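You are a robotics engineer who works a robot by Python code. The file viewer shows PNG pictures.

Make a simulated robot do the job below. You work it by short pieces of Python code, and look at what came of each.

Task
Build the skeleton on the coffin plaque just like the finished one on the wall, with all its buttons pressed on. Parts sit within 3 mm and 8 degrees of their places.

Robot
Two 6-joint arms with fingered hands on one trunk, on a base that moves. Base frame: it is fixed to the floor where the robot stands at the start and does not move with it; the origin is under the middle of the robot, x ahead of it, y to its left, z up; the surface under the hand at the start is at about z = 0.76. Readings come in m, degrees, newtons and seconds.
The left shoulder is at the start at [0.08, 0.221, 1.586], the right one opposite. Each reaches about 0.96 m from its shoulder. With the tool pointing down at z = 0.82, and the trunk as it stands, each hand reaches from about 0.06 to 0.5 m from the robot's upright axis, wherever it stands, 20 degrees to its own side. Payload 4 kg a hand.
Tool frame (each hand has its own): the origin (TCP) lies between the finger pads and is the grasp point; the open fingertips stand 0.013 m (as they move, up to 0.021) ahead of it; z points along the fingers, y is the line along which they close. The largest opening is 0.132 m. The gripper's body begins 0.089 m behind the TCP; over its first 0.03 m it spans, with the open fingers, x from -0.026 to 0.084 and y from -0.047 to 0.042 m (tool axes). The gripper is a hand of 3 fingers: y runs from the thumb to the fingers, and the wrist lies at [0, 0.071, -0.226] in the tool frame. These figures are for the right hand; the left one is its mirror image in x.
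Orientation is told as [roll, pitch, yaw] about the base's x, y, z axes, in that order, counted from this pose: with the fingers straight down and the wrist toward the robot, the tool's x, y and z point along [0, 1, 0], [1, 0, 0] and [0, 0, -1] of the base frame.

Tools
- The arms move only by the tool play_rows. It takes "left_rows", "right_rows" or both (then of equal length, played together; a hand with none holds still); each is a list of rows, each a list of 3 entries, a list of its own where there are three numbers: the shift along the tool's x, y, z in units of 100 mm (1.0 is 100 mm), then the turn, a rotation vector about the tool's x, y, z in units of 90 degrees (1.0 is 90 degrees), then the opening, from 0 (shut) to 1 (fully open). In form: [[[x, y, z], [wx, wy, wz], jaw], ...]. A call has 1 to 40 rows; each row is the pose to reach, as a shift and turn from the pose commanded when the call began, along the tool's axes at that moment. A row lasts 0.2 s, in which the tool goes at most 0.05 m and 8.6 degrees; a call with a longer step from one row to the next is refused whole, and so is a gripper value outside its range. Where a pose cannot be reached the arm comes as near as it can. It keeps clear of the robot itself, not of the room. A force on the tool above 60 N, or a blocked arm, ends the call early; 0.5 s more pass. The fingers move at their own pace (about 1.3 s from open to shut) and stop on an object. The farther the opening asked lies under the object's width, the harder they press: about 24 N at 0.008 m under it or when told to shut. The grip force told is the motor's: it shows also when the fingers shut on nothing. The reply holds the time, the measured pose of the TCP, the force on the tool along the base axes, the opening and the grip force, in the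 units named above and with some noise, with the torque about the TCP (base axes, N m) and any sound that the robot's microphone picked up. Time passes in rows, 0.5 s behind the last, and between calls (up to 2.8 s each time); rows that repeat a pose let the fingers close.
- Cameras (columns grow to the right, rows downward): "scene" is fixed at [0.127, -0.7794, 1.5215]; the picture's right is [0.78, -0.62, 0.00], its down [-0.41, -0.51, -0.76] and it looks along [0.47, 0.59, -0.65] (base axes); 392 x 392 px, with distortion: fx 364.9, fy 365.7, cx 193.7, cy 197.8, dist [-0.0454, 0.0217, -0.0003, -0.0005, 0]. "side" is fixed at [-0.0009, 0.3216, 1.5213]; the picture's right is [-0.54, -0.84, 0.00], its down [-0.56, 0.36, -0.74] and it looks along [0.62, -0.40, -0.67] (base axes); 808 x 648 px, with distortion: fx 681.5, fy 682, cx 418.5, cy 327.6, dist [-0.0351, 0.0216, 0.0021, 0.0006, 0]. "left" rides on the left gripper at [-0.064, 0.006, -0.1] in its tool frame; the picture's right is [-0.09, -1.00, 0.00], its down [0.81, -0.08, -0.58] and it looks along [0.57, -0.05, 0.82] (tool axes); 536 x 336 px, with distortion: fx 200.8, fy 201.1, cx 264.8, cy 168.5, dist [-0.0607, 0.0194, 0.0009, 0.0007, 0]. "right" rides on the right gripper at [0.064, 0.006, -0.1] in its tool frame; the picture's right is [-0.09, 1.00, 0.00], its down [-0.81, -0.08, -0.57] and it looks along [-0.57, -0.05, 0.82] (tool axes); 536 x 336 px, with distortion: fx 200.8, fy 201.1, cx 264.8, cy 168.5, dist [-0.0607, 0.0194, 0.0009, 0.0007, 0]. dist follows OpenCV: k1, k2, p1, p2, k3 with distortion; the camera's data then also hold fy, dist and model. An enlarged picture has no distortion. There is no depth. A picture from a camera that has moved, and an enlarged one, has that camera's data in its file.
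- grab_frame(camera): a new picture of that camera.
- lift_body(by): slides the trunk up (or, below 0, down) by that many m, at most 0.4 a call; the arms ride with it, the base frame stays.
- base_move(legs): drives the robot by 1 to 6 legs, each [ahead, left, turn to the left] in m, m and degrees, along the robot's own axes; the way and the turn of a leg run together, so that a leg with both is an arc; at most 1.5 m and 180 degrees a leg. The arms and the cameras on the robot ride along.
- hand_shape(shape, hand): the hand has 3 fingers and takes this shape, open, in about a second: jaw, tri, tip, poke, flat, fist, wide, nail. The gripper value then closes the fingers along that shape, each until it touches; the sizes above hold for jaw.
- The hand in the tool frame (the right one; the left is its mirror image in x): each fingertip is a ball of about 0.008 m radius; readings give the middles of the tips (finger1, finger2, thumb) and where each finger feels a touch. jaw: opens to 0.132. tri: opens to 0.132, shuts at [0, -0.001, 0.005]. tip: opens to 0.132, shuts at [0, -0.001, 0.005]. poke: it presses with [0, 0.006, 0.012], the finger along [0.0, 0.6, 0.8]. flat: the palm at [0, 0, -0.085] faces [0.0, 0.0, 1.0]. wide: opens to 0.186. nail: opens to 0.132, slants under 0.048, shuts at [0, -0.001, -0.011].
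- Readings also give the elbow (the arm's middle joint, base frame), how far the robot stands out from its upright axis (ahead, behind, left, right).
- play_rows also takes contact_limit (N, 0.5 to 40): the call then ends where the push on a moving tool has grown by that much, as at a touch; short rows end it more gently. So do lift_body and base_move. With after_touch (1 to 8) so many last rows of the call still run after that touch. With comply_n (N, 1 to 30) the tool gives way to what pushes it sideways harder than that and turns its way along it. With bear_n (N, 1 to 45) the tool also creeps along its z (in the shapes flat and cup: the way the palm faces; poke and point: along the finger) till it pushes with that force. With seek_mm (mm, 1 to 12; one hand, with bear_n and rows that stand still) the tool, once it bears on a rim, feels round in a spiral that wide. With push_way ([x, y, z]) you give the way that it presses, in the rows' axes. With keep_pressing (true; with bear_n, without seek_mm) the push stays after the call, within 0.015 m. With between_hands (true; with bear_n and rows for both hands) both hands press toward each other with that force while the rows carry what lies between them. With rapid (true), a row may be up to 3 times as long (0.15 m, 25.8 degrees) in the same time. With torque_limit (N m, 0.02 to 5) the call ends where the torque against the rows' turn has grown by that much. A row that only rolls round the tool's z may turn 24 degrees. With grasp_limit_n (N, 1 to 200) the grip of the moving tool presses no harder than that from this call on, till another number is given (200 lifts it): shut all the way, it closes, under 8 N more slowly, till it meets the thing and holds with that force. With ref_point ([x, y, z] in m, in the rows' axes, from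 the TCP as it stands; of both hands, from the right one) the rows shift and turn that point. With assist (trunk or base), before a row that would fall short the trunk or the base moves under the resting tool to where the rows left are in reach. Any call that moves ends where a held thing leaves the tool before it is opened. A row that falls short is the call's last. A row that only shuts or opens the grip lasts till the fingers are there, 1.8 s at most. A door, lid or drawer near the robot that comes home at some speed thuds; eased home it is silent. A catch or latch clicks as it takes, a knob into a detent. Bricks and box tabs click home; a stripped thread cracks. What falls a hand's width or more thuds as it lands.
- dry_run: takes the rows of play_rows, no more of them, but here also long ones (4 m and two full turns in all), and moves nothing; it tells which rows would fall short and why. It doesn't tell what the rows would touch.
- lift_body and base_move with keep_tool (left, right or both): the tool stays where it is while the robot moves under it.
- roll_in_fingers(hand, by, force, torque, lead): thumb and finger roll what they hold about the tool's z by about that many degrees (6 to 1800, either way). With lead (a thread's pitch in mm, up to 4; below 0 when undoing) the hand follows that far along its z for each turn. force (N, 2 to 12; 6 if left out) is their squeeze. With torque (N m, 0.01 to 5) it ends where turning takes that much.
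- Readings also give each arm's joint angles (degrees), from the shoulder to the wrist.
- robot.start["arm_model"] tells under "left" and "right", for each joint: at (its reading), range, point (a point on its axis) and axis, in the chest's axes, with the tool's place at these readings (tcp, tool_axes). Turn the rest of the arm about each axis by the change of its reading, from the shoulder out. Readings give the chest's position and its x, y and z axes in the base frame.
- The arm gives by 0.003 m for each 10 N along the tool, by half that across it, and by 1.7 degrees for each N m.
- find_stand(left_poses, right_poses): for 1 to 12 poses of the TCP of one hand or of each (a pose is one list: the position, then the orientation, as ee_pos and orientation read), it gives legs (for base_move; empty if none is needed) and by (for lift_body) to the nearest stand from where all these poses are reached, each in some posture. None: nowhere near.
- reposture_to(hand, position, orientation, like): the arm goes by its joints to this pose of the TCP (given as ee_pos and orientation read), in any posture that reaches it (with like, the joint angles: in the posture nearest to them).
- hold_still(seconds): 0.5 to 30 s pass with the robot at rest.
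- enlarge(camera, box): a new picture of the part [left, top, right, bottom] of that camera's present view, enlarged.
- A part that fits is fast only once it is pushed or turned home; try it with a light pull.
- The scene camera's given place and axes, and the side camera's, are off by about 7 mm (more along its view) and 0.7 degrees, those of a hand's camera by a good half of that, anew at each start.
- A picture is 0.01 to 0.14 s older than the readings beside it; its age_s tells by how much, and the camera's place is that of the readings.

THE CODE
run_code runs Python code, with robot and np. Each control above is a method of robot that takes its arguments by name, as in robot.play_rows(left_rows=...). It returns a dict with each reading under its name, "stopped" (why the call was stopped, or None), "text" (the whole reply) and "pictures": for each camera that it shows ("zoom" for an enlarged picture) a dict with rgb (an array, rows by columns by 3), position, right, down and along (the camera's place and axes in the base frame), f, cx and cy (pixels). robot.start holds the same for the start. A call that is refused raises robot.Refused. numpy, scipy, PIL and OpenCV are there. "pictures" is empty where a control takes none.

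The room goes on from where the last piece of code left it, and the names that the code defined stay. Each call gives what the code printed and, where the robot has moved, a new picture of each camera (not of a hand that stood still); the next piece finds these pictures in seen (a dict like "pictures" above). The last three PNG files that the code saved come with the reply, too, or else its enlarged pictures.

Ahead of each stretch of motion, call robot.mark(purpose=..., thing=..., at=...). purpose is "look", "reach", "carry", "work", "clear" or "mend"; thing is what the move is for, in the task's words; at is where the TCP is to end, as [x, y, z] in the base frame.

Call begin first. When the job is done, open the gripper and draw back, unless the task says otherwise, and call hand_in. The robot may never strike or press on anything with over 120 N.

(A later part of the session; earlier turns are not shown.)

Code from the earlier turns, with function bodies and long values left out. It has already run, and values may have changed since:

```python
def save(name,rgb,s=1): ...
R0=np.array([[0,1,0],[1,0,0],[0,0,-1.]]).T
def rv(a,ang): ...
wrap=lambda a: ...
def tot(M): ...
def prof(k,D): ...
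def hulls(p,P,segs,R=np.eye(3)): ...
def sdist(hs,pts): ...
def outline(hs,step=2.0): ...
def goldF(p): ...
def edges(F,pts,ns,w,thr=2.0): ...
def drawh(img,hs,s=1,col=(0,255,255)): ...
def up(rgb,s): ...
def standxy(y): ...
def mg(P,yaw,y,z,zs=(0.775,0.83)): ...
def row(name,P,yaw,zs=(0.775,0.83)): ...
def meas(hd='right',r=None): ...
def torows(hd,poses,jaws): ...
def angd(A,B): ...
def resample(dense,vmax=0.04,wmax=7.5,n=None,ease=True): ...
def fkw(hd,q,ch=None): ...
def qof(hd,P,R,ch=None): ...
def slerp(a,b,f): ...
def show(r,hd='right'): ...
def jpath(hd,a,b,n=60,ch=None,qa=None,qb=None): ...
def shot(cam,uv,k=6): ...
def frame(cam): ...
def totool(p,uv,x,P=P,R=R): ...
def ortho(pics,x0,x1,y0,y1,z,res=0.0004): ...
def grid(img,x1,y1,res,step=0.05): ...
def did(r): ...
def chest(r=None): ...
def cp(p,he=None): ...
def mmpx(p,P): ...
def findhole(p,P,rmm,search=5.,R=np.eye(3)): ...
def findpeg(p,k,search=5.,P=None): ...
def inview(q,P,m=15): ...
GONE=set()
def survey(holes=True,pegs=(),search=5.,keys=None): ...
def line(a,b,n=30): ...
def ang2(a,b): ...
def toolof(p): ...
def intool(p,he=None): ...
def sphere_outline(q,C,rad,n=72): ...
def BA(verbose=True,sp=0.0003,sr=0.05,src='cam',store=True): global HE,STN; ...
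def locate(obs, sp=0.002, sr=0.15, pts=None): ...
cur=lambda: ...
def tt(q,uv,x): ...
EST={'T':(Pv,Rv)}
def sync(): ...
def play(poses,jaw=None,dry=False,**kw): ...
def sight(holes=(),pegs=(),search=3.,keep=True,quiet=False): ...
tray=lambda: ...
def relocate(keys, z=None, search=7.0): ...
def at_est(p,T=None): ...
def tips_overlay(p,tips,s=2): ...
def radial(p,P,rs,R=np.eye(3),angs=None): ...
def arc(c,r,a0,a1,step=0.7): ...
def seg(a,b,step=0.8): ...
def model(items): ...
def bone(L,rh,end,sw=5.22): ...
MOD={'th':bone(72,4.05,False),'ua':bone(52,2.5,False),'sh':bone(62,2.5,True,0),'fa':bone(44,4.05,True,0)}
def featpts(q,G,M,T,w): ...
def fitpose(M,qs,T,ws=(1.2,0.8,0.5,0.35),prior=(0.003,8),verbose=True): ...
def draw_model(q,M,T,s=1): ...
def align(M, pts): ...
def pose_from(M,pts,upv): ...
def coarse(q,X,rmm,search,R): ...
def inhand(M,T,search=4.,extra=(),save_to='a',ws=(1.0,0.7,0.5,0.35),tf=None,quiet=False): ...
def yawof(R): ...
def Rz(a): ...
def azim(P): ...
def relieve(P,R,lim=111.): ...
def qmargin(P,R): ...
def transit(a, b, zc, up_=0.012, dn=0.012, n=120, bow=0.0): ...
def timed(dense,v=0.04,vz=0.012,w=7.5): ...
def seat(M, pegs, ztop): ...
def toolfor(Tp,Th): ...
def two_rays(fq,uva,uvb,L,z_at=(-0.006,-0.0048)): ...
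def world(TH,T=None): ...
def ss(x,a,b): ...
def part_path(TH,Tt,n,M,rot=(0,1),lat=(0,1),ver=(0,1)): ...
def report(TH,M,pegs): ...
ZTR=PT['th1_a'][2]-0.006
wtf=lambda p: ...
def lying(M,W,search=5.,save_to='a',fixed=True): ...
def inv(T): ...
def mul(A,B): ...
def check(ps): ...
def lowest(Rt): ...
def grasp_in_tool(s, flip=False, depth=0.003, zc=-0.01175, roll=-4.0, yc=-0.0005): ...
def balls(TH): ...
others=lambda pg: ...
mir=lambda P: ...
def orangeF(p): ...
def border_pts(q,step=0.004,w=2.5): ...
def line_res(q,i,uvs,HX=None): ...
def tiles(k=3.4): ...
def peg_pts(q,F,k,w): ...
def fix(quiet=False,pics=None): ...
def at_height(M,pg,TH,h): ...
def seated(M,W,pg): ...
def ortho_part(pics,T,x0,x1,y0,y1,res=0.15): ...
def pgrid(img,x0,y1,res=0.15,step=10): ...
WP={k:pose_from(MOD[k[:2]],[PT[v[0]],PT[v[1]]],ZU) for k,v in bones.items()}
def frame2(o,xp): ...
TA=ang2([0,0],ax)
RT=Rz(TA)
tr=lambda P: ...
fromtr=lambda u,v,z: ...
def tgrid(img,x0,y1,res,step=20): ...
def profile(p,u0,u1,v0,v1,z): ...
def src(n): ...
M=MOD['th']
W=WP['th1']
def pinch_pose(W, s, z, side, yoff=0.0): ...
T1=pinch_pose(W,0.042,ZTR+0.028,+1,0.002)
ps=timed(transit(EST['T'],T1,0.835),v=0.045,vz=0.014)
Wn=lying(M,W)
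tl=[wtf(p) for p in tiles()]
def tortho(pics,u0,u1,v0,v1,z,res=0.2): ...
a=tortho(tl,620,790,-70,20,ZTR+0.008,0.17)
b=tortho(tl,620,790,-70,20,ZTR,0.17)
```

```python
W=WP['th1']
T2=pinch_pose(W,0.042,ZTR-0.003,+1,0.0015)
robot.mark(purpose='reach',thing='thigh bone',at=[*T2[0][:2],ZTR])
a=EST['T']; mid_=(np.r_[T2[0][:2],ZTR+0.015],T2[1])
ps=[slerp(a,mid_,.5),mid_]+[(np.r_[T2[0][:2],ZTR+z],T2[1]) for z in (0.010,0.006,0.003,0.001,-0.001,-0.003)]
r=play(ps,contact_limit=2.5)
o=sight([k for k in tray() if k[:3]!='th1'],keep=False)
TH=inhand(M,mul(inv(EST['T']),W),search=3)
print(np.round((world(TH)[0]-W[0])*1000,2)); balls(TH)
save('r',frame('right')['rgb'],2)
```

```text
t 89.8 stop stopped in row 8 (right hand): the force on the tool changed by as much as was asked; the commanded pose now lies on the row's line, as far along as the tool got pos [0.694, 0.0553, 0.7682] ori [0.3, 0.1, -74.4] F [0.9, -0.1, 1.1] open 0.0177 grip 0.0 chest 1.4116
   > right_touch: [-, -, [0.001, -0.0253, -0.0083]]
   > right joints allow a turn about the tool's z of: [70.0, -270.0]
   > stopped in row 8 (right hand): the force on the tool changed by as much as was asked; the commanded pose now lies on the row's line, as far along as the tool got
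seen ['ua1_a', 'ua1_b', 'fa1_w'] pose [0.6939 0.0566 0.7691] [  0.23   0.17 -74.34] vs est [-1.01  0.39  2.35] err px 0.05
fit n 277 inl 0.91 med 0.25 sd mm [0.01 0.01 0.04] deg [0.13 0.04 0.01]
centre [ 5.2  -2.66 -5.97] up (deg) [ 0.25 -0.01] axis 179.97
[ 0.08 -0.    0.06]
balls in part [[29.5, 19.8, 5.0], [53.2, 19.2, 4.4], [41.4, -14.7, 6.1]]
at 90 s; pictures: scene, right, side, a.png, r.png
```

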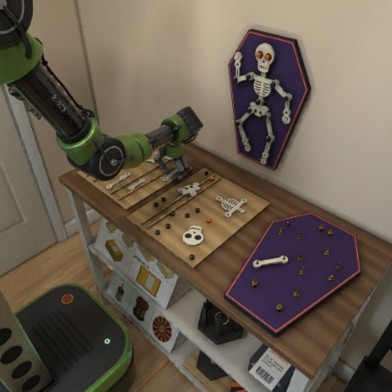

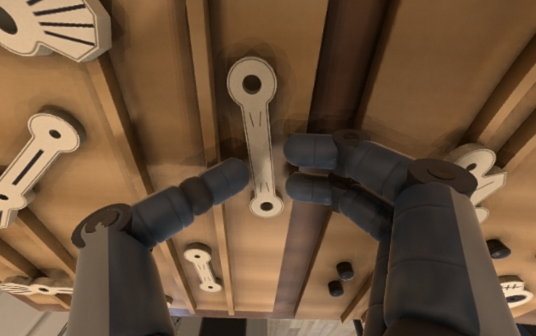

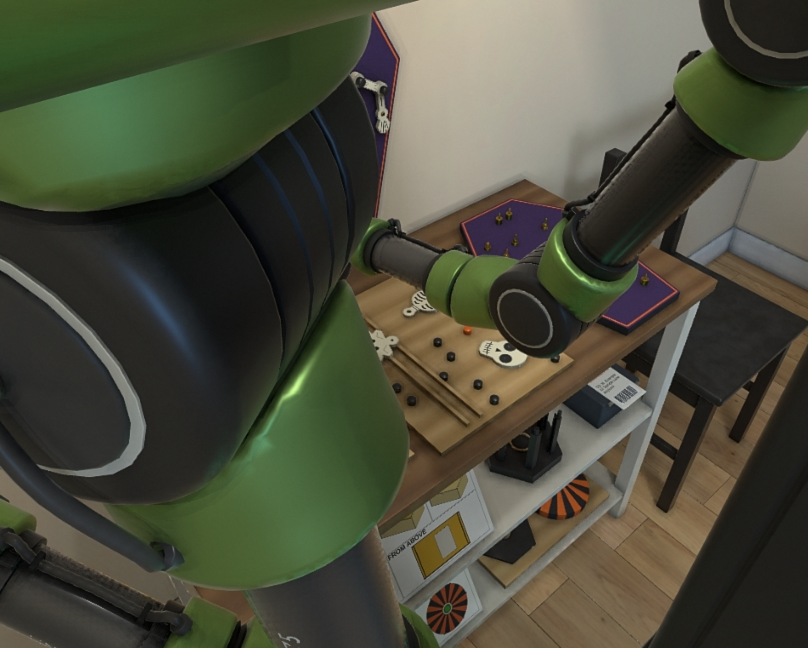

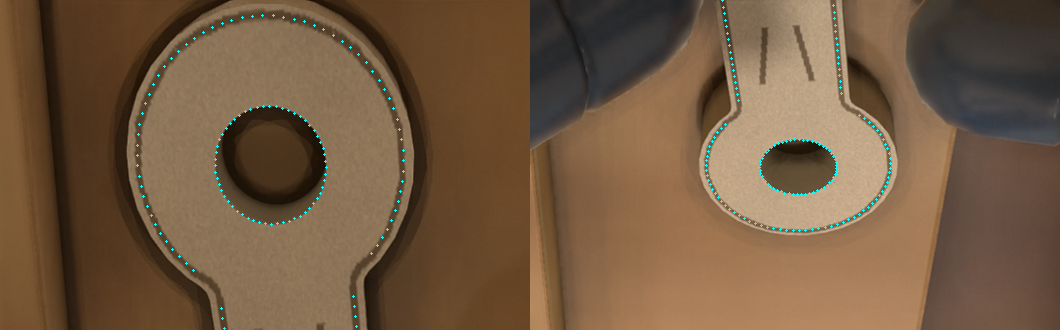

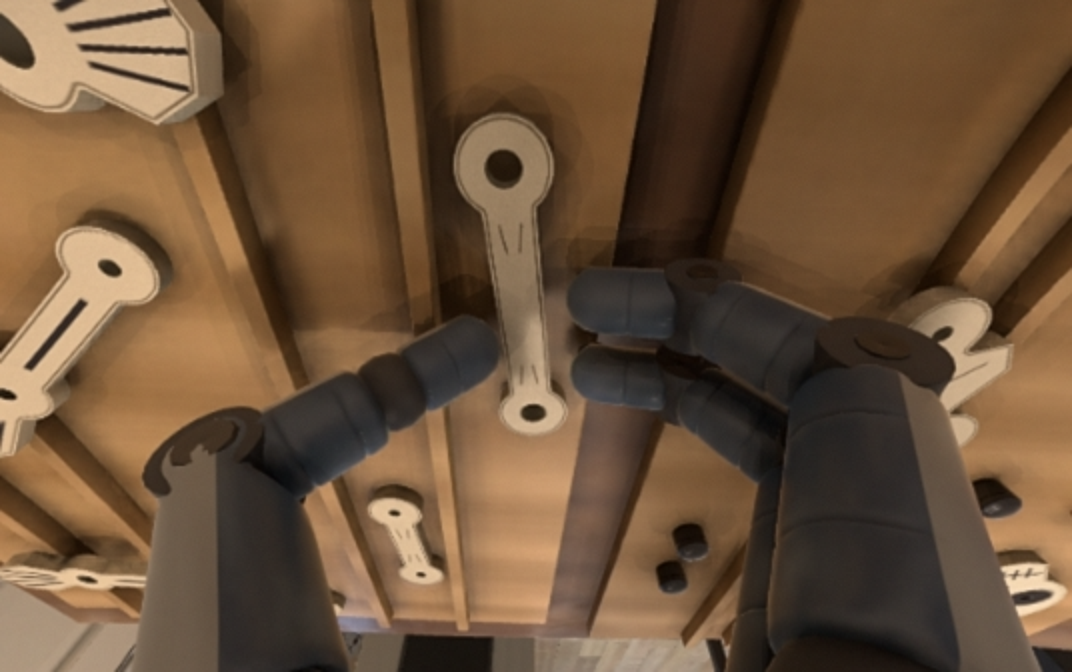

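```python
a=EST['T']
robot.mark(purpose='reach',thing='thigh bone',at=a[0].tolist())
r=play([a],jaw=[0.0],grasp_limit_n=3.5,bear_n=3)
o=sight([k for k in tray() if k[:3]!='th1'],keep=False)
TH=inhand(M,mul(inv(EST['T']),W),search=5)
print(np.round((world(TH)[0]-W[0])*1000,2)); balls(TH)
save('r',frame('right')['rgb'],2)
```

```text
t 91.2 stop None pos [0.6962, 0.057, 0.7698] ori [0.5, 0.1, -74.3] F [-0.4, 0.5, 3.4] open 0.0034 grip 3.9 chest 1.4108
   > right_touch: [[0.0109, 0.0047, -0.0026], [-0.0115, 0.0055, -0.0028], [0.0006, -0.0076, -0.0048]]
   > right joints allow a turn about the tool's z of: [70.0, -270.0]
seen ['pel_a', 'pel_s', 'ua1_a', 'ua1_b', 'fa1_w'] pose [0.6945 0.057  0.7701] [  0.28   0.15 -74.35] vs est [-1.59 -1.35 -0.61] err px 0.18
fit n 244 inl 0.89 med 0.29 sd mm [0.01 0.01 0.04] deg [0.15 0.04 0.01]
centre [ 4.69 -1.69 -4.85] up (deg) [0.3 0. ] axis 179.95
[ 0.46 -0.71 -0.07]
balls in part [[28.6, 12.5, 5.1], [52.0, 11.8, 5.1], [40.3, -7.9, 8.5]]
at 91 s; pictures: scene, right, side, a.png, r.png
```

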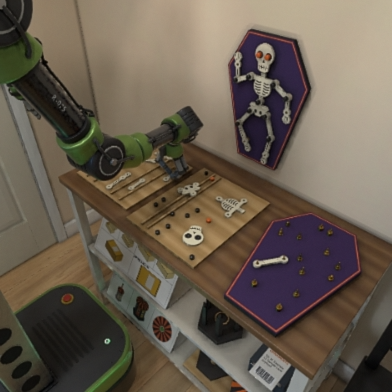

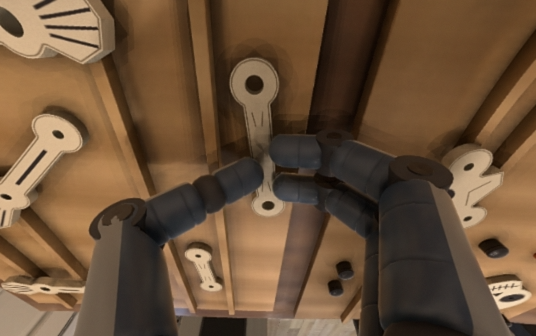

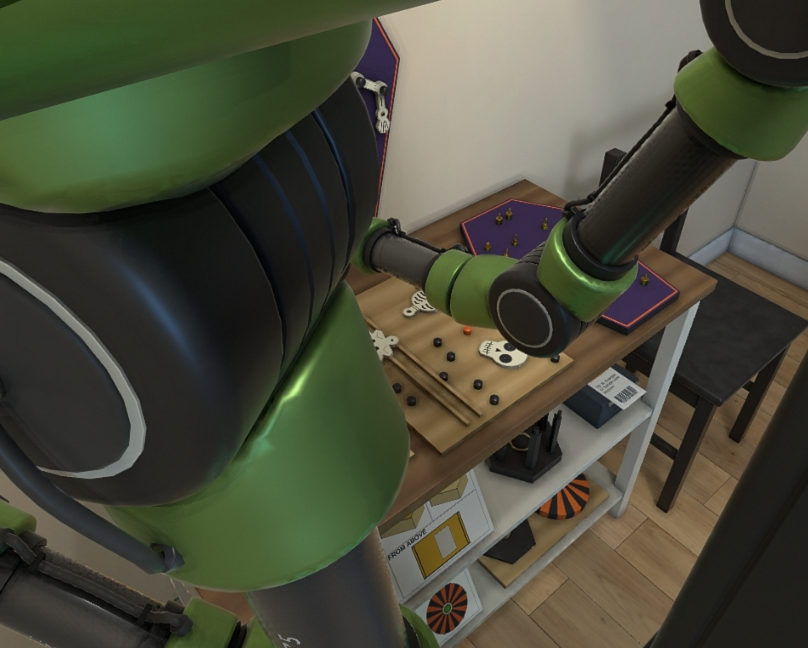

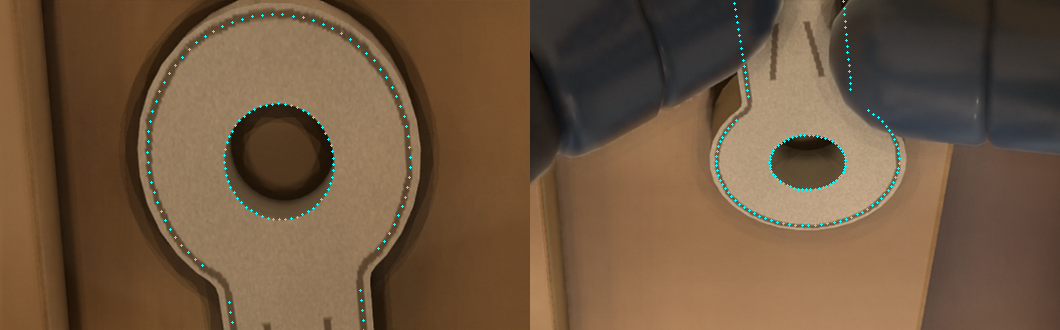

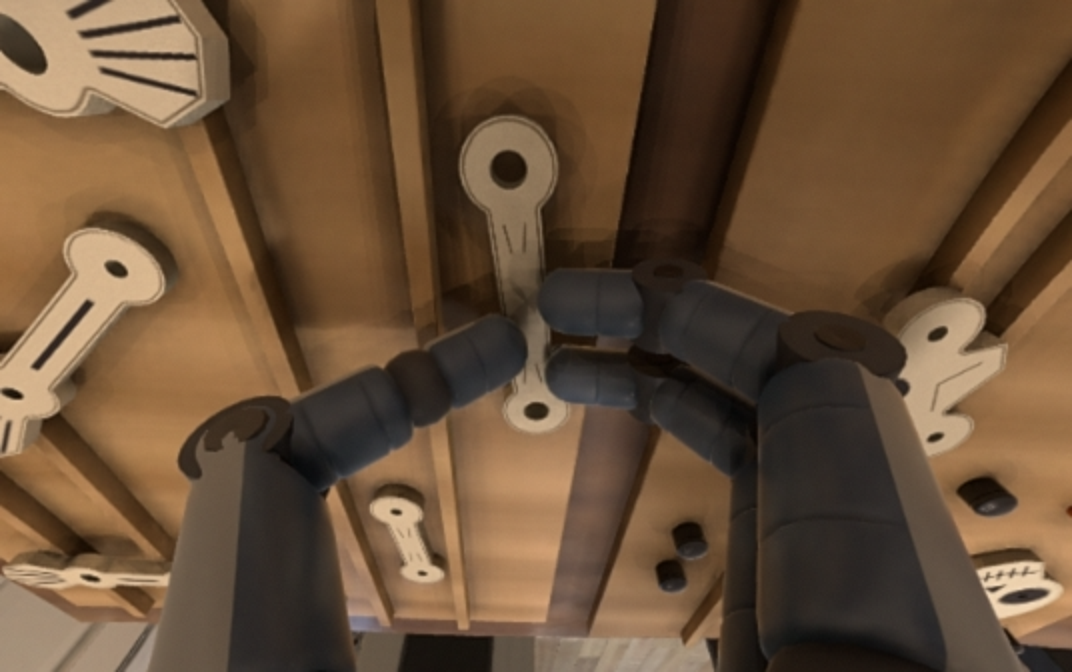

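```python
def hop(TH,M,Wt,zs,fs,**kw):
    W=world(TH); c=M['holes'].mean(0); c0,c1=W[0]+W[1]@c,Wt[0]+Wt[1]@c; out=[]
    for z,f in zip(zs,fs):
        R=slerp(W,Wt,f)[1]; C=np.r_[(c0+(c1-c0)*f)[:2],c0[2]+z/1000]; out.append(toolfor((C-R@c,R),TH))
    return out
def onrail(M,u,v,ang,c=None):
    R=Rz(ang); c=M['holes'].mean(0) if c is None else np.array(c); return fromtr(u,v,ZTR+0.014)-R@c,R
W=world(TH); c0=W[0]+W[1]@M['holes'].mean(0); print(tr(c0))
Wt=onrail(M,tr(c0)[0],-8.2+0.4,180+TA)
ps=hop(TH,M,Wt,[7,13,13.5,12,8.8],[0,0.15,0.62,0.97,1.0])
robot.mark(purpose='carry',thing='thigh bone',at=ps[-1][0].tolist())
r=play(ps)
o=sight([k for k in tray() if k[:3]!='th1'],keep=False)
TH=inhand(M,TH,search=5)
W=world(TH); print([ (np.round(tr(W[0]+W[1]@h_),2).tolist(),round((W[0]+W[1]@h_)[2]*1000-ZTR*1000,2)) for h_ in M['holes']]); balls(TH)
save('r',frame('right')['rgb'],2)
```

```text
[700.3068 -34.0418]
t 92.6 stop None pos [0.6915, 0.0823, 0.78] ori [0.1, -0.1, -82.2] F [-0.1, -0.9, 2.9] open 0.0024 grip 4.0 chest 1.4108
   > right_touch: [[0.0118, 0.004, -0.0025], [-0.0121, 0.0036, -0.003], [0.0017, -0.0085, -0.003]]
   > right joints allow a turn about the tool's z of: [60.0, -280.0]
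seen ['ua1_a', 'ua1_b', 'sh2_k', 'sh2_a'] pose [0.69   0.0839 0.7788] [  0.02  -0.07 -82.15] vs est [-0.64  0.29 -0.12] err px 0.1
fit n 250 inl 0.89 med 0.28 sd mm [0.01 0.01 0.04] deg [0.14 0.05 0.01]
centre [ 4.7  -2.36 -4.48] up (deg) [ 0.02 -4.97] axis 179.92
[([735.73, -6.57], np.float64(14.32)), ([663.73, -6.89], np.float64(14.33))]
balls in part [[29.0, 13.0, 5.4], [52.6, 13.0, 5.2], [40.5, -7.2, 8.2]]
at 93 s; pictures: scene, right, side, a.png, r.png
```

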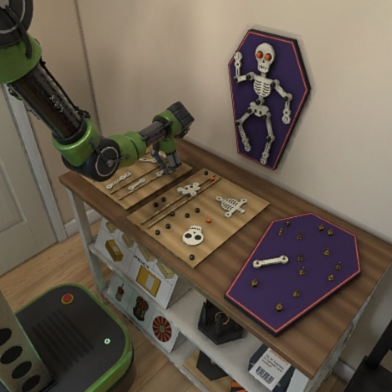

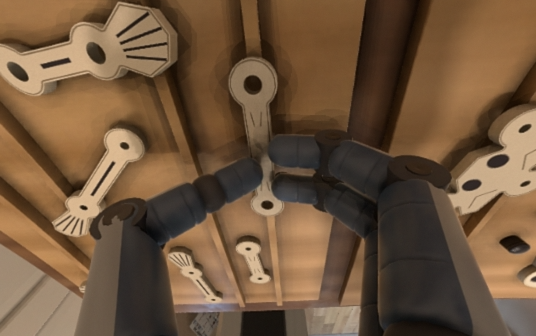

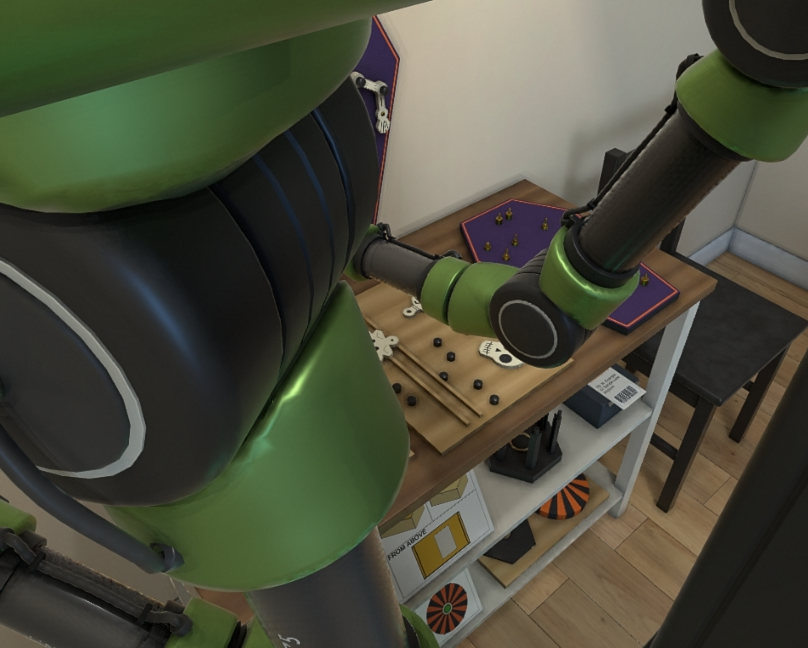

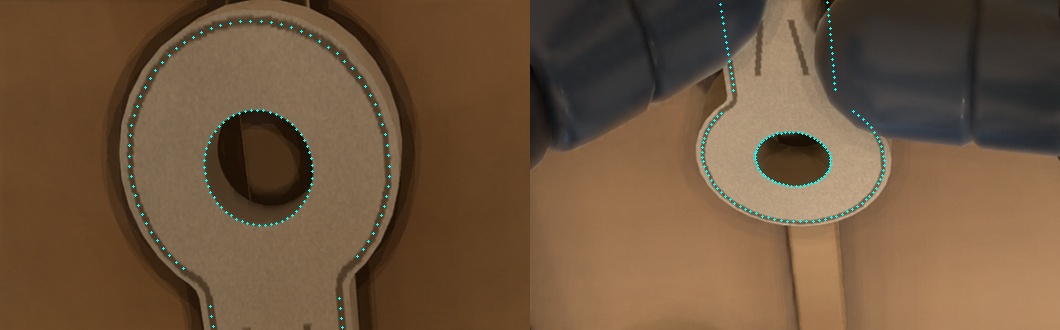

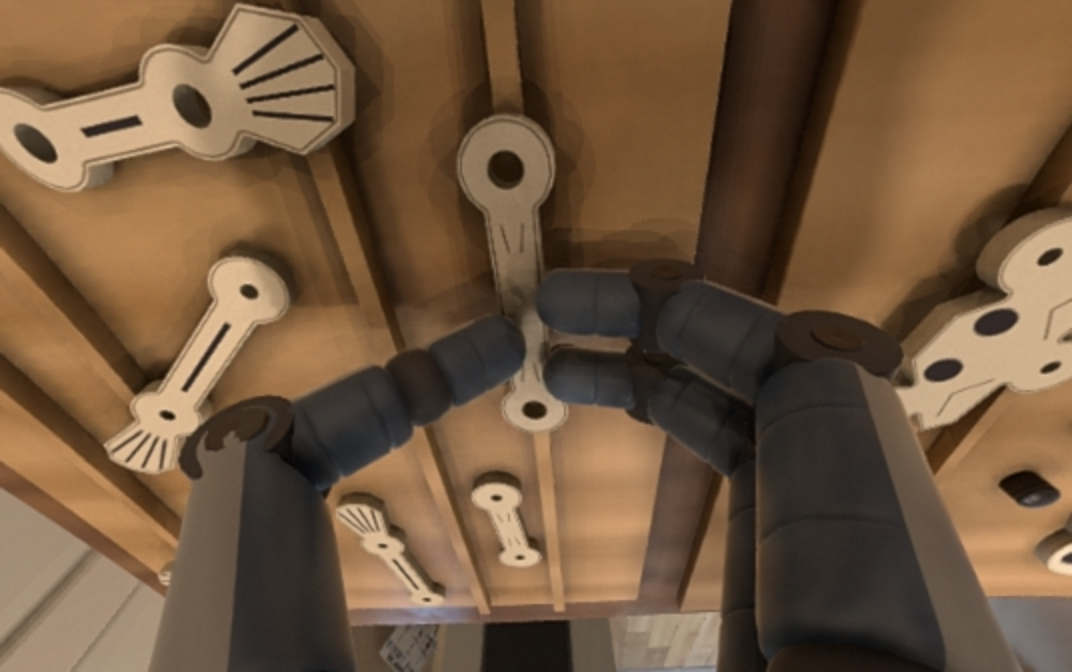

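```python
a=EST['T']; b=(a[0]+RT@[0,-0.0013,0],a[1])
robot.mark(purpose='reach',thing='thigh bone',at=b[0].tolist())
r=play([b,b,b],jaw=[0,0,0.02])
o=sight([k for k in tray() if k[:3]!='th1'],keep=False)
TH=inhand(M,TH,search=5)
W=world(TH); print([ (np.round(tr(W[0]+W[1]@h_),2).tolist(),round((W[0]+W[1]@h_)[2]*1000-ZTR*1000,2)) for h_ in M['holes']]); balls(TH)
```

```text
t 94.9 stop None pos [0.6918, 0.0803, 0.7777] ori [0.1, 0.0, -82.1] F [0.2, 0.1, -0.4] open 0.0202 grip 0.0 chest 1.4112
   > left_mean force: [0.09, 0.05, -0.14]
   > right_mean force: [-0.41, 0.16, 1.04]
   > right joints allow a turn about the tool's z of: [60.0, -280.0]
seen ['ua1_a', 'ua1_b', 'sh1_a', 'sh2_k', 'sh2_a'] pose [0.691  0.0819 0.7779] [  0.08   0.03 -82.08] vs est [ 0.76 -0.72 -0.89] err px 0.28
fit n 44 inl 0.57 med 0.76 sd mm [0.06 0.04 0.34] deg [0.96 0.78 0.2 ]
centre [ 7.9  -2.08  8.13] up (deg) [ 15.63 -10.39] axis -174.4
[([738.23, -12.34], np.float64(-8.46)), ([668.98, -5.86], np.float64(10.12))]
balls in part [[34.9, 23.9, 13.9], [57.5, 24.4, 7.5], [50.8, -12.5, 19.6]]
at 95 s; pictures: scene, right, side, a.png
```

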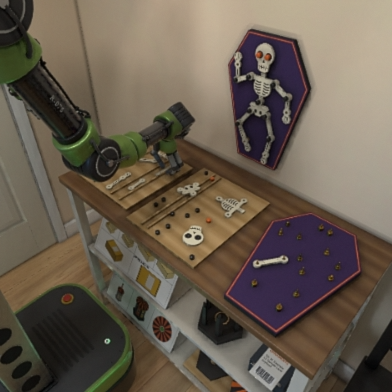

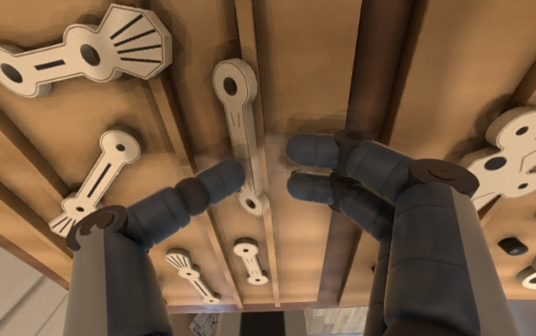

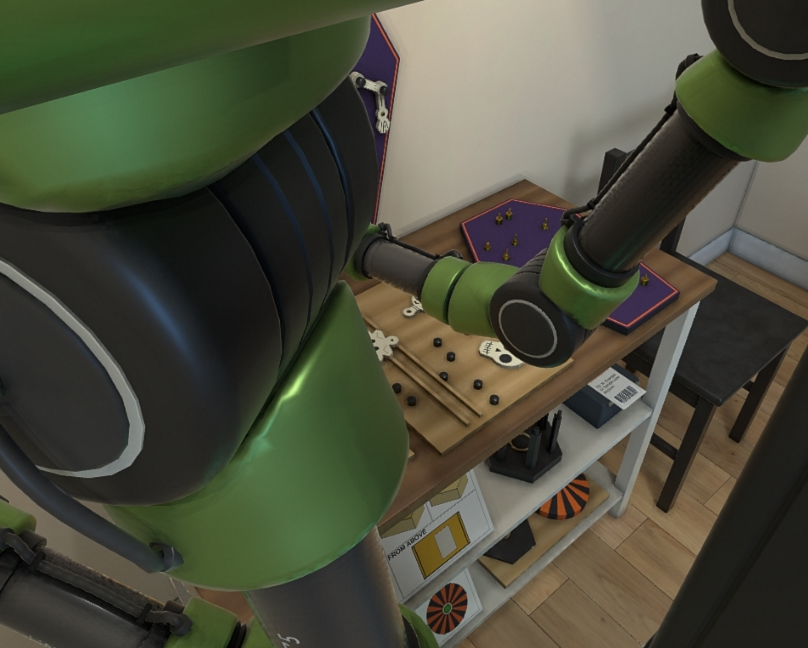

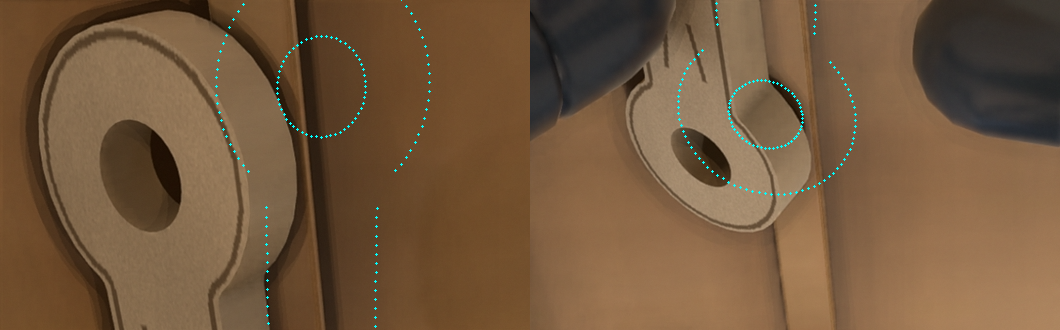

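```python
best=None
for roll in (35,45):
  for dv in (0,2):
    R=Rz(180+TA)@rv([1,0,0],np.radians(roll)); C=fromtr(700,0+dv,ZTR+0.0115); Wg=(C-R@M['holes'].mean(0),R)
    print(roll,dv,np.round(RT.T@R[:,2],2))
    Wn=inhand(M,Wg,search=4,tf=wtf,ws=(1.5,1.0,0.7,0.5,0.35))
    print([ (np.round(tr(Wn[0]+Wn[1]@h_),2).tolist(),round((Wn[0]+Wn[1]@h_)[2]*1000-ZTR*1000,2)) for h_ in M['holes']], np.round(RT.T@Wn[1][:,2],3))
save('r',shot('right',(250,140),2.2)['rgb'],2)
```

```text
35 0 [0.   0.57 0.82]
fit n 271 inl 0.96 med 0.24 sd mm [0.02 0.01 0.05] deg [0.06 0.06 0.01]
centre [693.76  95.19 780.22] up (deg) [-4.38 31.45] axis -172.46
[([736.26, 1.52], np.float64(11.43)), ([664.26, 1.7], np.float64(11.11))] [-0.002  0.554  0.832]
35 2 [0.   0.57 0.82]
fit n 270 inl 0.97 med 0.22 sd mm [0.02 0.01 0.05] deg [0.06 0.06 0.01]
centre [693.76  95.19 780.19] up (deg) [-4.36 31.46] axis -172.48
[([736.26, 1.52], np.float64(11.39)), ([664.26, 1.71], np.float64(11.09))] [-0.002  0.554  0.832]
45 0 [-0.    0.71  0.71]
fit n 271 inl 0.96 med 0.23 sd mm [0.02 0.01 0.05] deg [0.06 0.06 0.01]
centre [693.76  95.19 780.22] up (deg) [-4.37 31.45] axis -172.46
[([736.26, 1.52], np.float64(11.42)), ([664.26, 1.7], np.float64(11.11))] [-0.002  0.554  0.832]
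45 2 [-0.    0.71  0.71]
fit n 270 inl 0.96 med 0.22 sd mm [0.02 0.01 0.05] deg [0.06 0.06 0.01]
centre [693.76  95.19 780.2 ] up (deg) [-4.36 31.46] axis -172.48
[([736.26, 1.52], np.float64(11.4)), ([664.26, 1.71], np.float64(11.09))] [-0.002  0.554  0.832]
at 95 s; pictures: a.png, r.png
```

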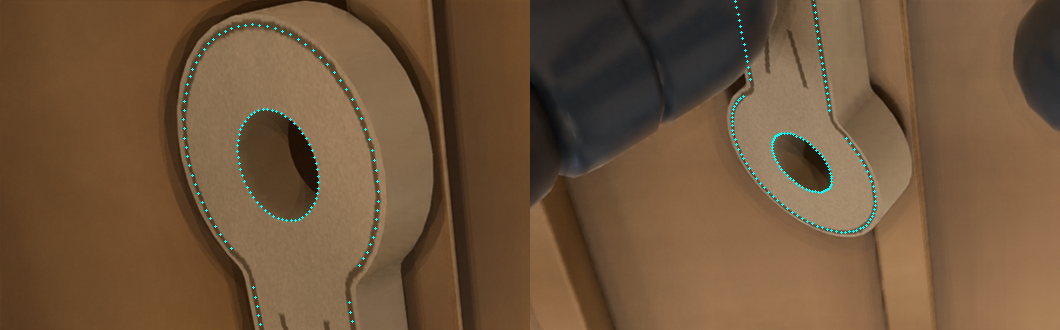

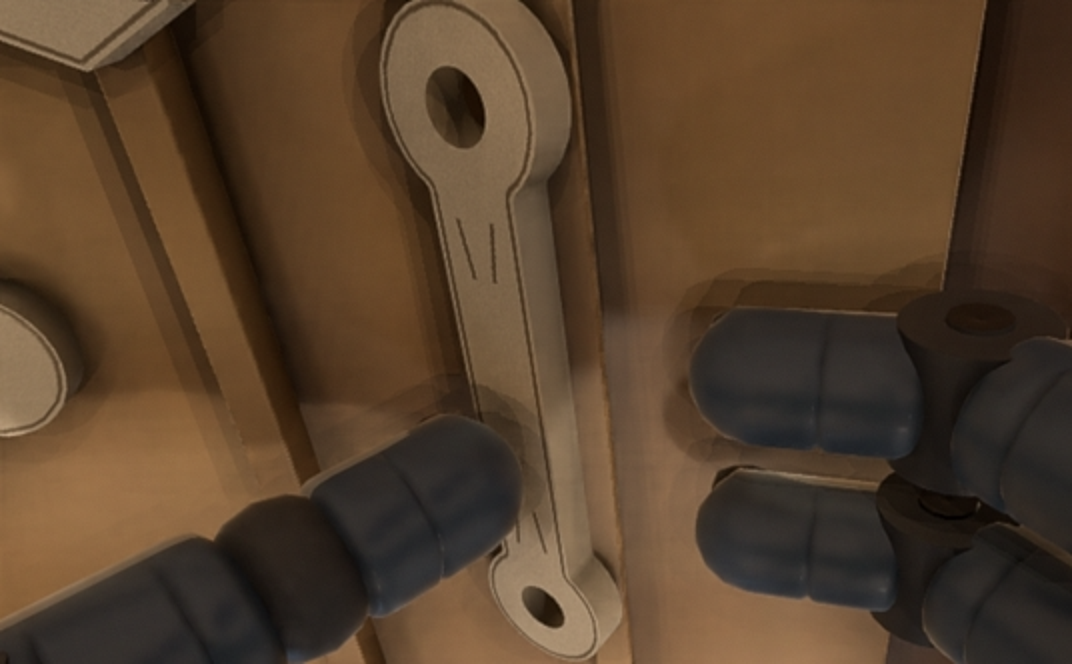

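```python
WP['th1']=Wn; GONE.add('th1')
Rt=Rz(TA-90)@R0
FC=np.array([0,0.074,0.005])   # middle of the two finger balls, fully open
def by_fingers(u,v,z,R=Rt,c=FC): return fromtr(u,v,ZTR+z/1000)-R@c,R
Th=by_fingers(700.3,2.7,29)
a=EST['T']; ps=[]
zs=[0.020,0.033,0.043,0.046,0.046,0.045,0.042,0.038,0.035,Th[0][2]-ZTR]; fs=[0,0.03,0.18,0.42,0.68,0.88,0.98,1,1,1]
for z,f in zip(zs,fs):
    P,R=slerp(a,Th,f); ps.append((np.r_[P[:2],ZTR+z],R))
check(ps)
robot.mark(purpose='mend',thing='thigh bone',at=Th[0].tolist())
r=play(ps,jaw=[0.02,0.03,0.05,0.072,0.094,0.116,0.132,0.132,0.132,0.132])
o=sight(tray(),keep=False)
Wn=inhand(M,WP['th1'],search=0,tf=wtf)
print(r['right_fingertips'])
f=frame('right'); save('r',tips_overlay(f,r['right_fingertips']))
```

```text
rows 10 margin 31.5 end 39.3 max tilt 0.1 | every row is in reach
t 97.1 stop None pos [0.6839, 0.1688, 0.802] ori [0.0, -0.3, -82.6] F [0.2, -0.2, 0.0] open 0.1309 grip 0.0 chest 1.4112
   > right joints allow a turn about the tool's z of: [50.0, -290.0]
seen ['ua1_a', 'ua1_b', 'ua2_a', 'ua2_b', 'sh1_k', 'sh1_a', 'sh2_k', 'sh2_a', 'fa1_e', 'fa1_w', 'fa2_e', 'fa2_w'] pose [0.6833 0.1699 0.8031] [ -0.07  -0.23 -82.61] vs est [-0.43  0.33  0.14] err px 3.29
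fit n 259 inl 0.93 med 0.25 sd mm [0.01 0.04 0.06] deg [0.23 0.07 0.04]
centre [693.47  95.23 779.99] up (deg) [-4.17 31.09] axis -172.44
[[0.0117, 0.0742, 0.0051], [-0.0113, 0.074, 0.0054], [0.0009, -0.0752, 0.0044]]
at 97 s; pictures: scene, right, side, a.png, r.png
```

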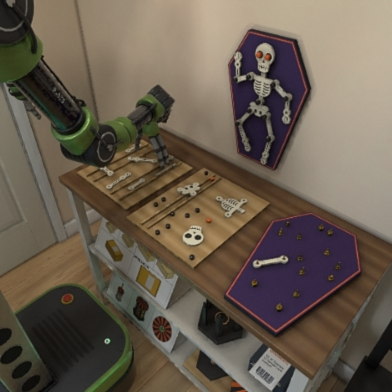

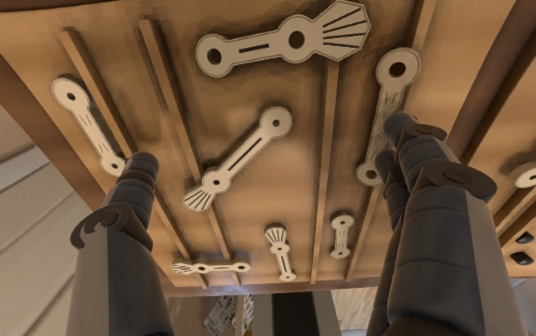

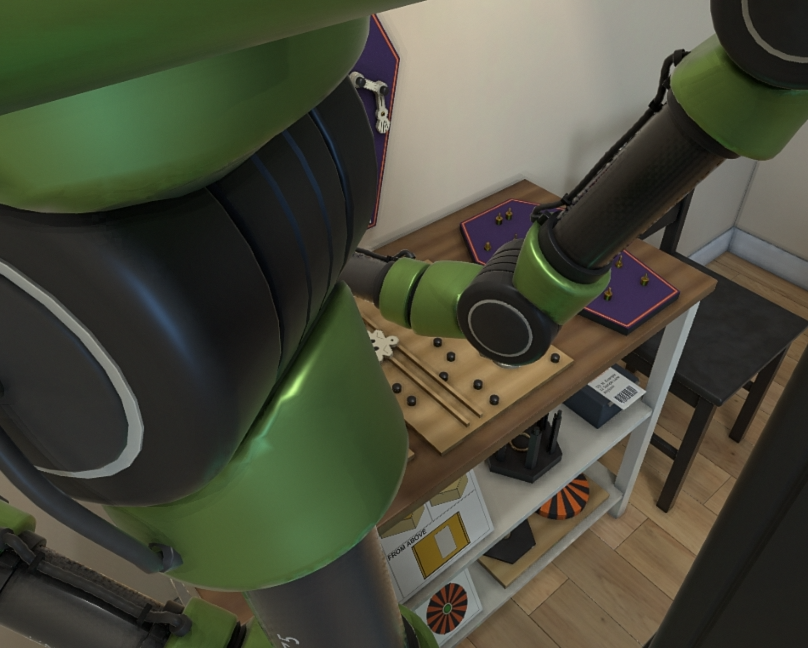

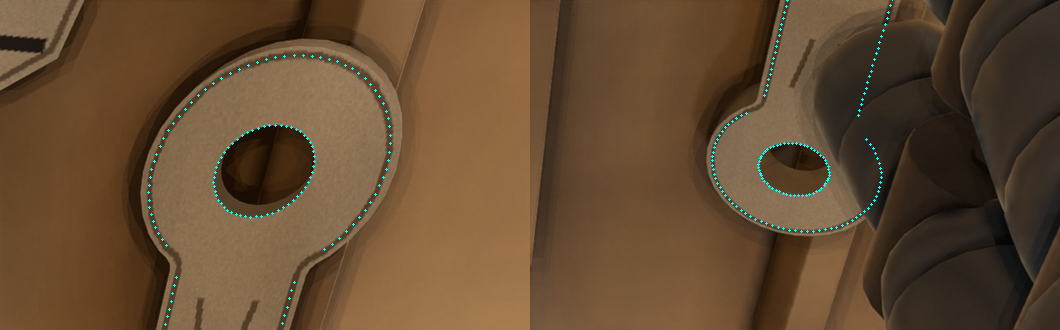

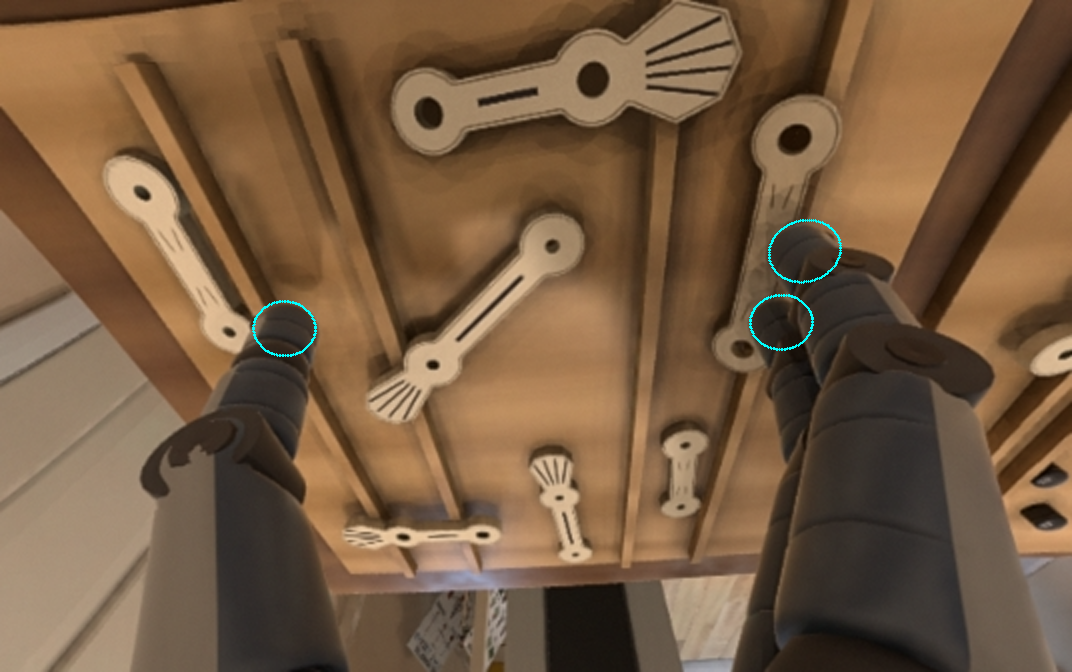

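```python
TL1=[wtf(p) for p in tiles()]; T_TL1=EST['T']
for k,mk in (('fa2','fa'),('sh1','sh'),('ua2','ua'),('fa1','fa'),('sh2','sh'),('ua1','ua')):
    Wk=inhand(MOD[mk],WP[k],search=0,tf=wtf,save_to=None,quiet=True)
    print(k,[(np.round(tr(Wk[0]+Wk[1]@h_),2).tolist(),round(float((Wk[0]+Wk[1]@h_)[2]*1000-ZTR*1000),2)) for h_ in MOD[mk]['holes']],np.round(np.degrees((RT.T@Wk[1][:,2])[:2]),1),'old',[(np.round(tr(WP[k][0]+WP[k][1]@h_),2).tolist(),round(float((WP[k][0]+WP[k][1]@h_)[2]*1000-ZTR*1000),2)) for h_ in MOD[mk]['holes']])
save('a',tortho(TL1,620,800,-60,235,ZTR+0.008,0.25))
p=shot('right',(400,135),4); save('b',tips_overlay(p,[[0.012,0.074,0.005],[-0.012,0.074,0.005]]))
```

```text
fa2 [([750.82, 100.32], 7.26), ([754.45, 56.7], 11.71)] [0.  5.8] old [([750.78, 100.33], 7.21), ([754.43, 56.76], 12.16)]
sh1 [([709.43, 69.58], 7.29), ([669.77, 116.92], 12.7)] [-0.3 -6.8] old [([709.42, 69.66], 7.22), ([669.76, 117.01], 12.6)]
ua2 [([739.98, 193.79], 6.15), ([687.98, 193.45], 6.16)] [0.  0.1] old [([739.94, 193.93], 5.99), ([687.94, 193.63], 5.98)]
fa1 [([551.7, 117.88], 14.03), ([553.3, 161.85], 14.0)] [-0.2  0. ] old [([551.57, 117.9], 13.97), ([553.19, 161.88], 13.96)]
sh2 [([507.18, 68.09], 5.49), ([568.83, 74.66], 5.41)] [0.1 0. ] old [([508.14, 68.07], 5.99), ([569.79, 74.64], 5.99)]
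ua1 [([605.04, 13.73], 5.9), ([553.24, 9.24], 5.91)] [ 0.  -0.2] old [([605.2, 13.77], 5.99), ([553.4, 9.23], 5.99)]
at 97 s; pictures: a.png, b.png
```

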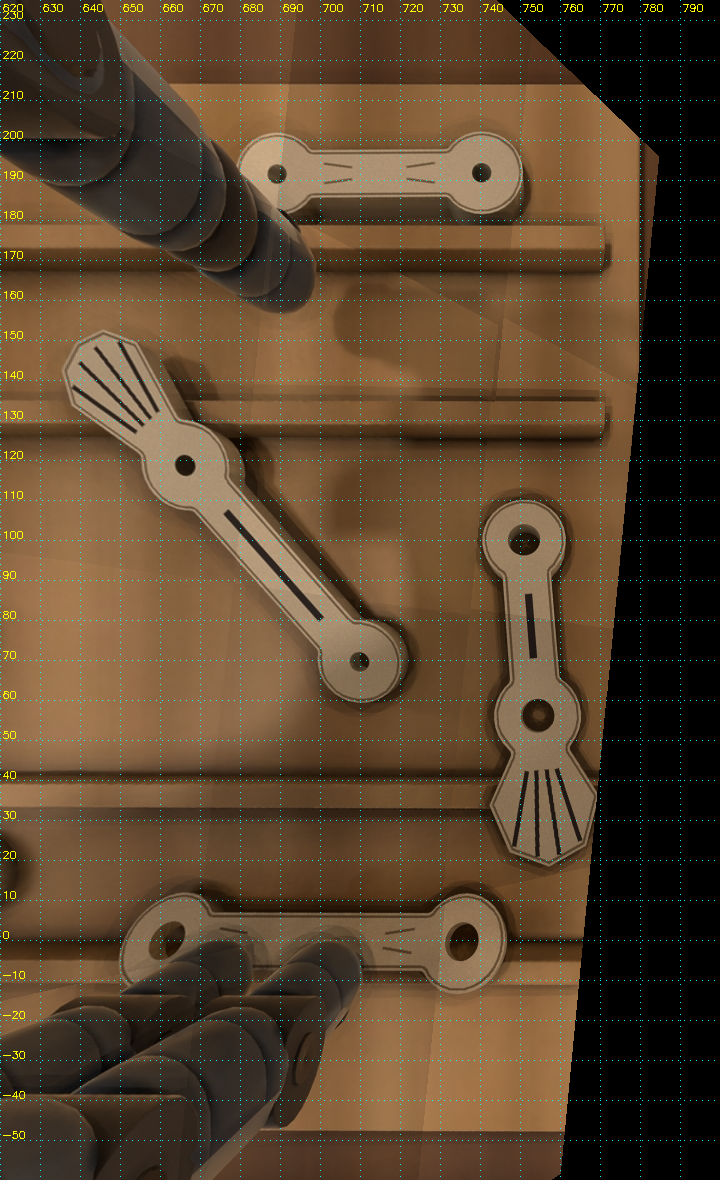

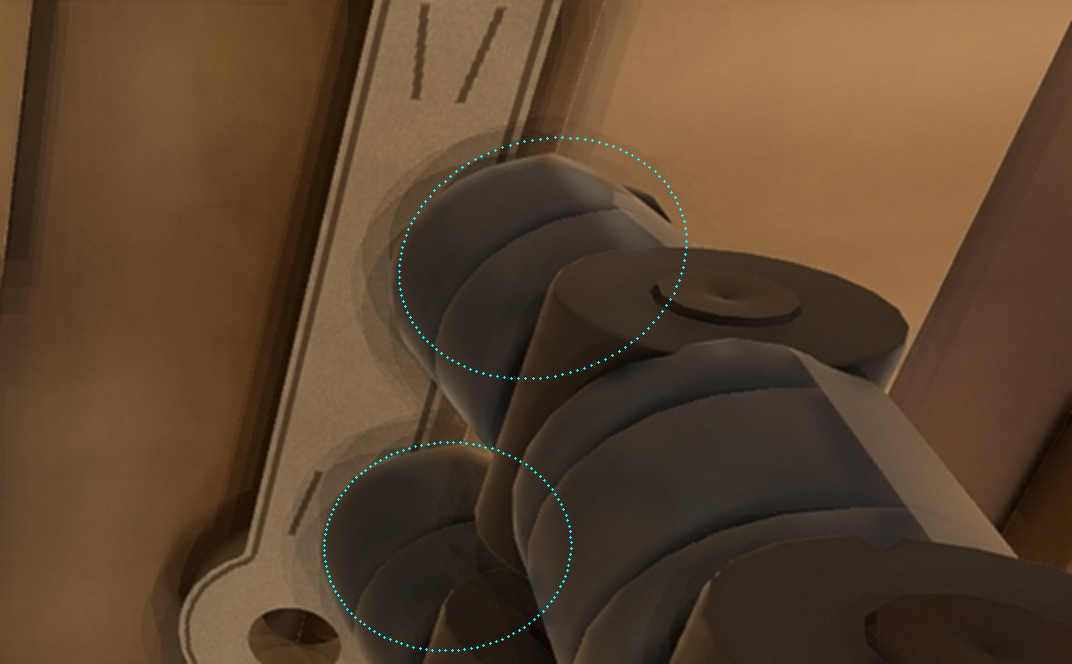

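```python
def fing(T=None,c=FC):
    T=T or EST['T']; P=T[0]+T[1]@c; return np.round(np.r_[tr(P),(P[2]-ZTR)*1000],2)
print(fing())
ps=[by_fingers(700.3,2.5,z) for z in (25,22.5,21,20,19,18)]
robot.mark(purpose='mend',thing='thigh bone',at=ps[3][0].tolist())
r=play(ps,contact_limit=1.5)
ks=['ua1_a','ua1_b','sh1_k','sh1_a','sh2_a','fa1_e','fa1_w','fa2_e','ua2_a']
o=sight(ks,keep=False); print(fing())
def rep(M,W): print([(np.round(tr(W[0]+W[1]@h_),2).tolist(),round(float((W[0]+W[1]@h_)[2]*1000-ZTR*1000),2)) for h_ in M['holes']],'lean',np.round(np.degrees(np.arcsin((RT.T@W[1][:,2])[:2])),1))
Wn=inhand(M,WP['th1'],search=0,tf=wtf,ws=(2,1.2,0.7,0.5,0.35)); rep(M,Wn)
print(r['right_fingertips'])
```

```text
[699.54   3.06  29.43]
t 99.0 stop stopped in row 6 (right hand): the force on the tool changed by as much as was asked; the commanded pose now lies on the row's line, as far along as the tool got pos [0.6861, 0.1687, 0.7929] ori [0.2, -0.1, -82.1] F [0.2, 0.8, 0.3] open 0.1309 grip 0.1 chest 1.4112
   > right_touch: [-, [-0.0116, 0.078, 0.0117], -]
   > right joints allow a turn about the tool's z of: [50.0, -100.0]
   > stopped in row 6 (right hand): the force on the tool changed by as much as was asked; the commanded pose now lies on the row's line, as far along as the tool got
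seen ['ua1_a', 'ua1_b', 'sh1_k', 'sh1_a', 'sh2_a', 'fa1_e', 'fa1_w', 'fa2_e', 'ua2_a'] pose [0.6841 0.1695 0.7932] [  0.23   0.02 -82.11] vs est [-1.45 -0.35 -0.8 ] err px 0.51
[700.89   2.53  19.21]
fit n 249 inl 0.92 med 0.27 sd mm [0.01 0.03 0.05] deg [0.23 0.06 0.04]
centre [693.43  95.88 779.83] up (deg) [-3.89 28.61] axis -172.39
[([736.02, 2.3], 10.93), ([664.02, 2.39], 10.84)] lean [-0.  30.3]
[[0.0117, 0.0742, 0.0051], [-0.0113, 0.074, 0.0054], [0.0009, -0.0752, 0.0044]]
at 99 s; pictures: scene, right, side, a.png
```

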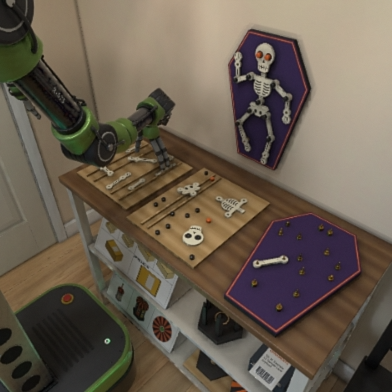

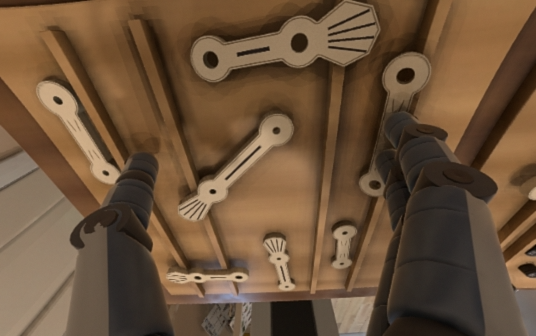

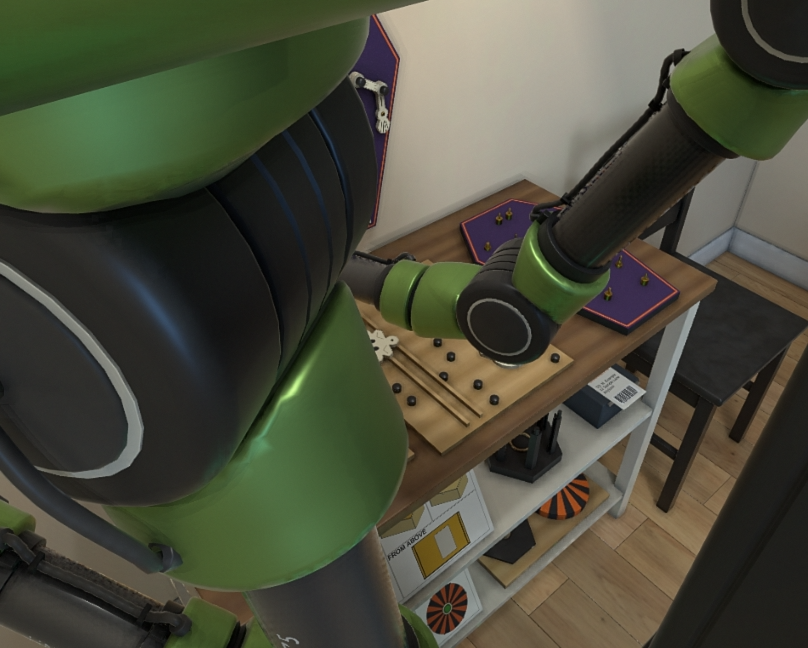

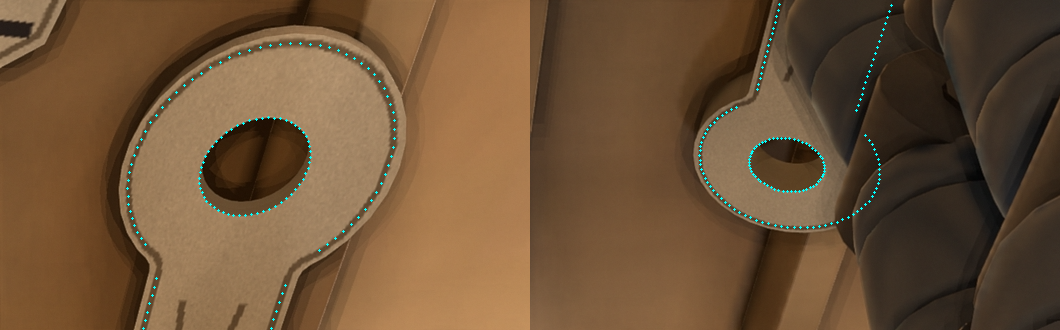

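```python
a=EST['T']; f0=fing()
ps=[(a[0]+RT@[0,dv/1000,0]+[0,0,dz/1000],a[1]) for dv,dz in [(-0.3,-0.3),(-1.3,0.3),(-2.6,1.0),(-4.2,1.5),(-6.0,1.6),(-7.8,1.6),(-9.2,1.6),(-9.8,1.6)]]
robot.mark(purpose='mend',thing='thigh bone',at=ps[-1][0].tolist())
r=play(ps,bear_n=2)
o=sight(ks,keep=False); print(fing())
Wg=onrail(M,700,-7,180+TA)
Wn=inhand(M,Wg,search=6,tf=wtf,ws=(1.5,1.0,0.7,0.5,0.35)); rep(M,Wn)
save('r',frame('right')['rgb'],2)
```

```text
t 101.2 stop None pos [0.685, 0.1583, 0.7942] ori [0.3, -0.2, -82.0] F [0.3, 0.6, 2.3] open 0.1316 grip 0.1 chest 1.4112
   > right_touch: [[0.0112, 0.075, 0.0123], [-0.0122, 0.076, 0.0121], -]
   > right joints allow a turn about the tool's z of: [50.0, -290.0]
seen ['ua1_a', 'ua1_b', 'sh1_k', 'sh1_a', 'sh2_a', 'fa1_e', 'fa1_w', 'ua2_a'] pose [0.6842 0.1593 0.7942] [  0.2   -0.33 -82.03] vs est [ 1.24  0.19 -0.33] err px 0.41
[699.76  -7.64  20.63]
fit n 251 inl 0.95 med 0.22 sd mm [0.01 0.04 0.06] deg [0.1  0.05 0.04]
centre [694.06  87.43 783.35] up (deg) [-0.17 -0.33] axis -171.28
[([735.51, -5.47], 14.54), ([663.52, -6.77], 14.26)] lean [-0.2 -0.3]
at 101 s; pictures: scene, right, side, a.png, r.png
```

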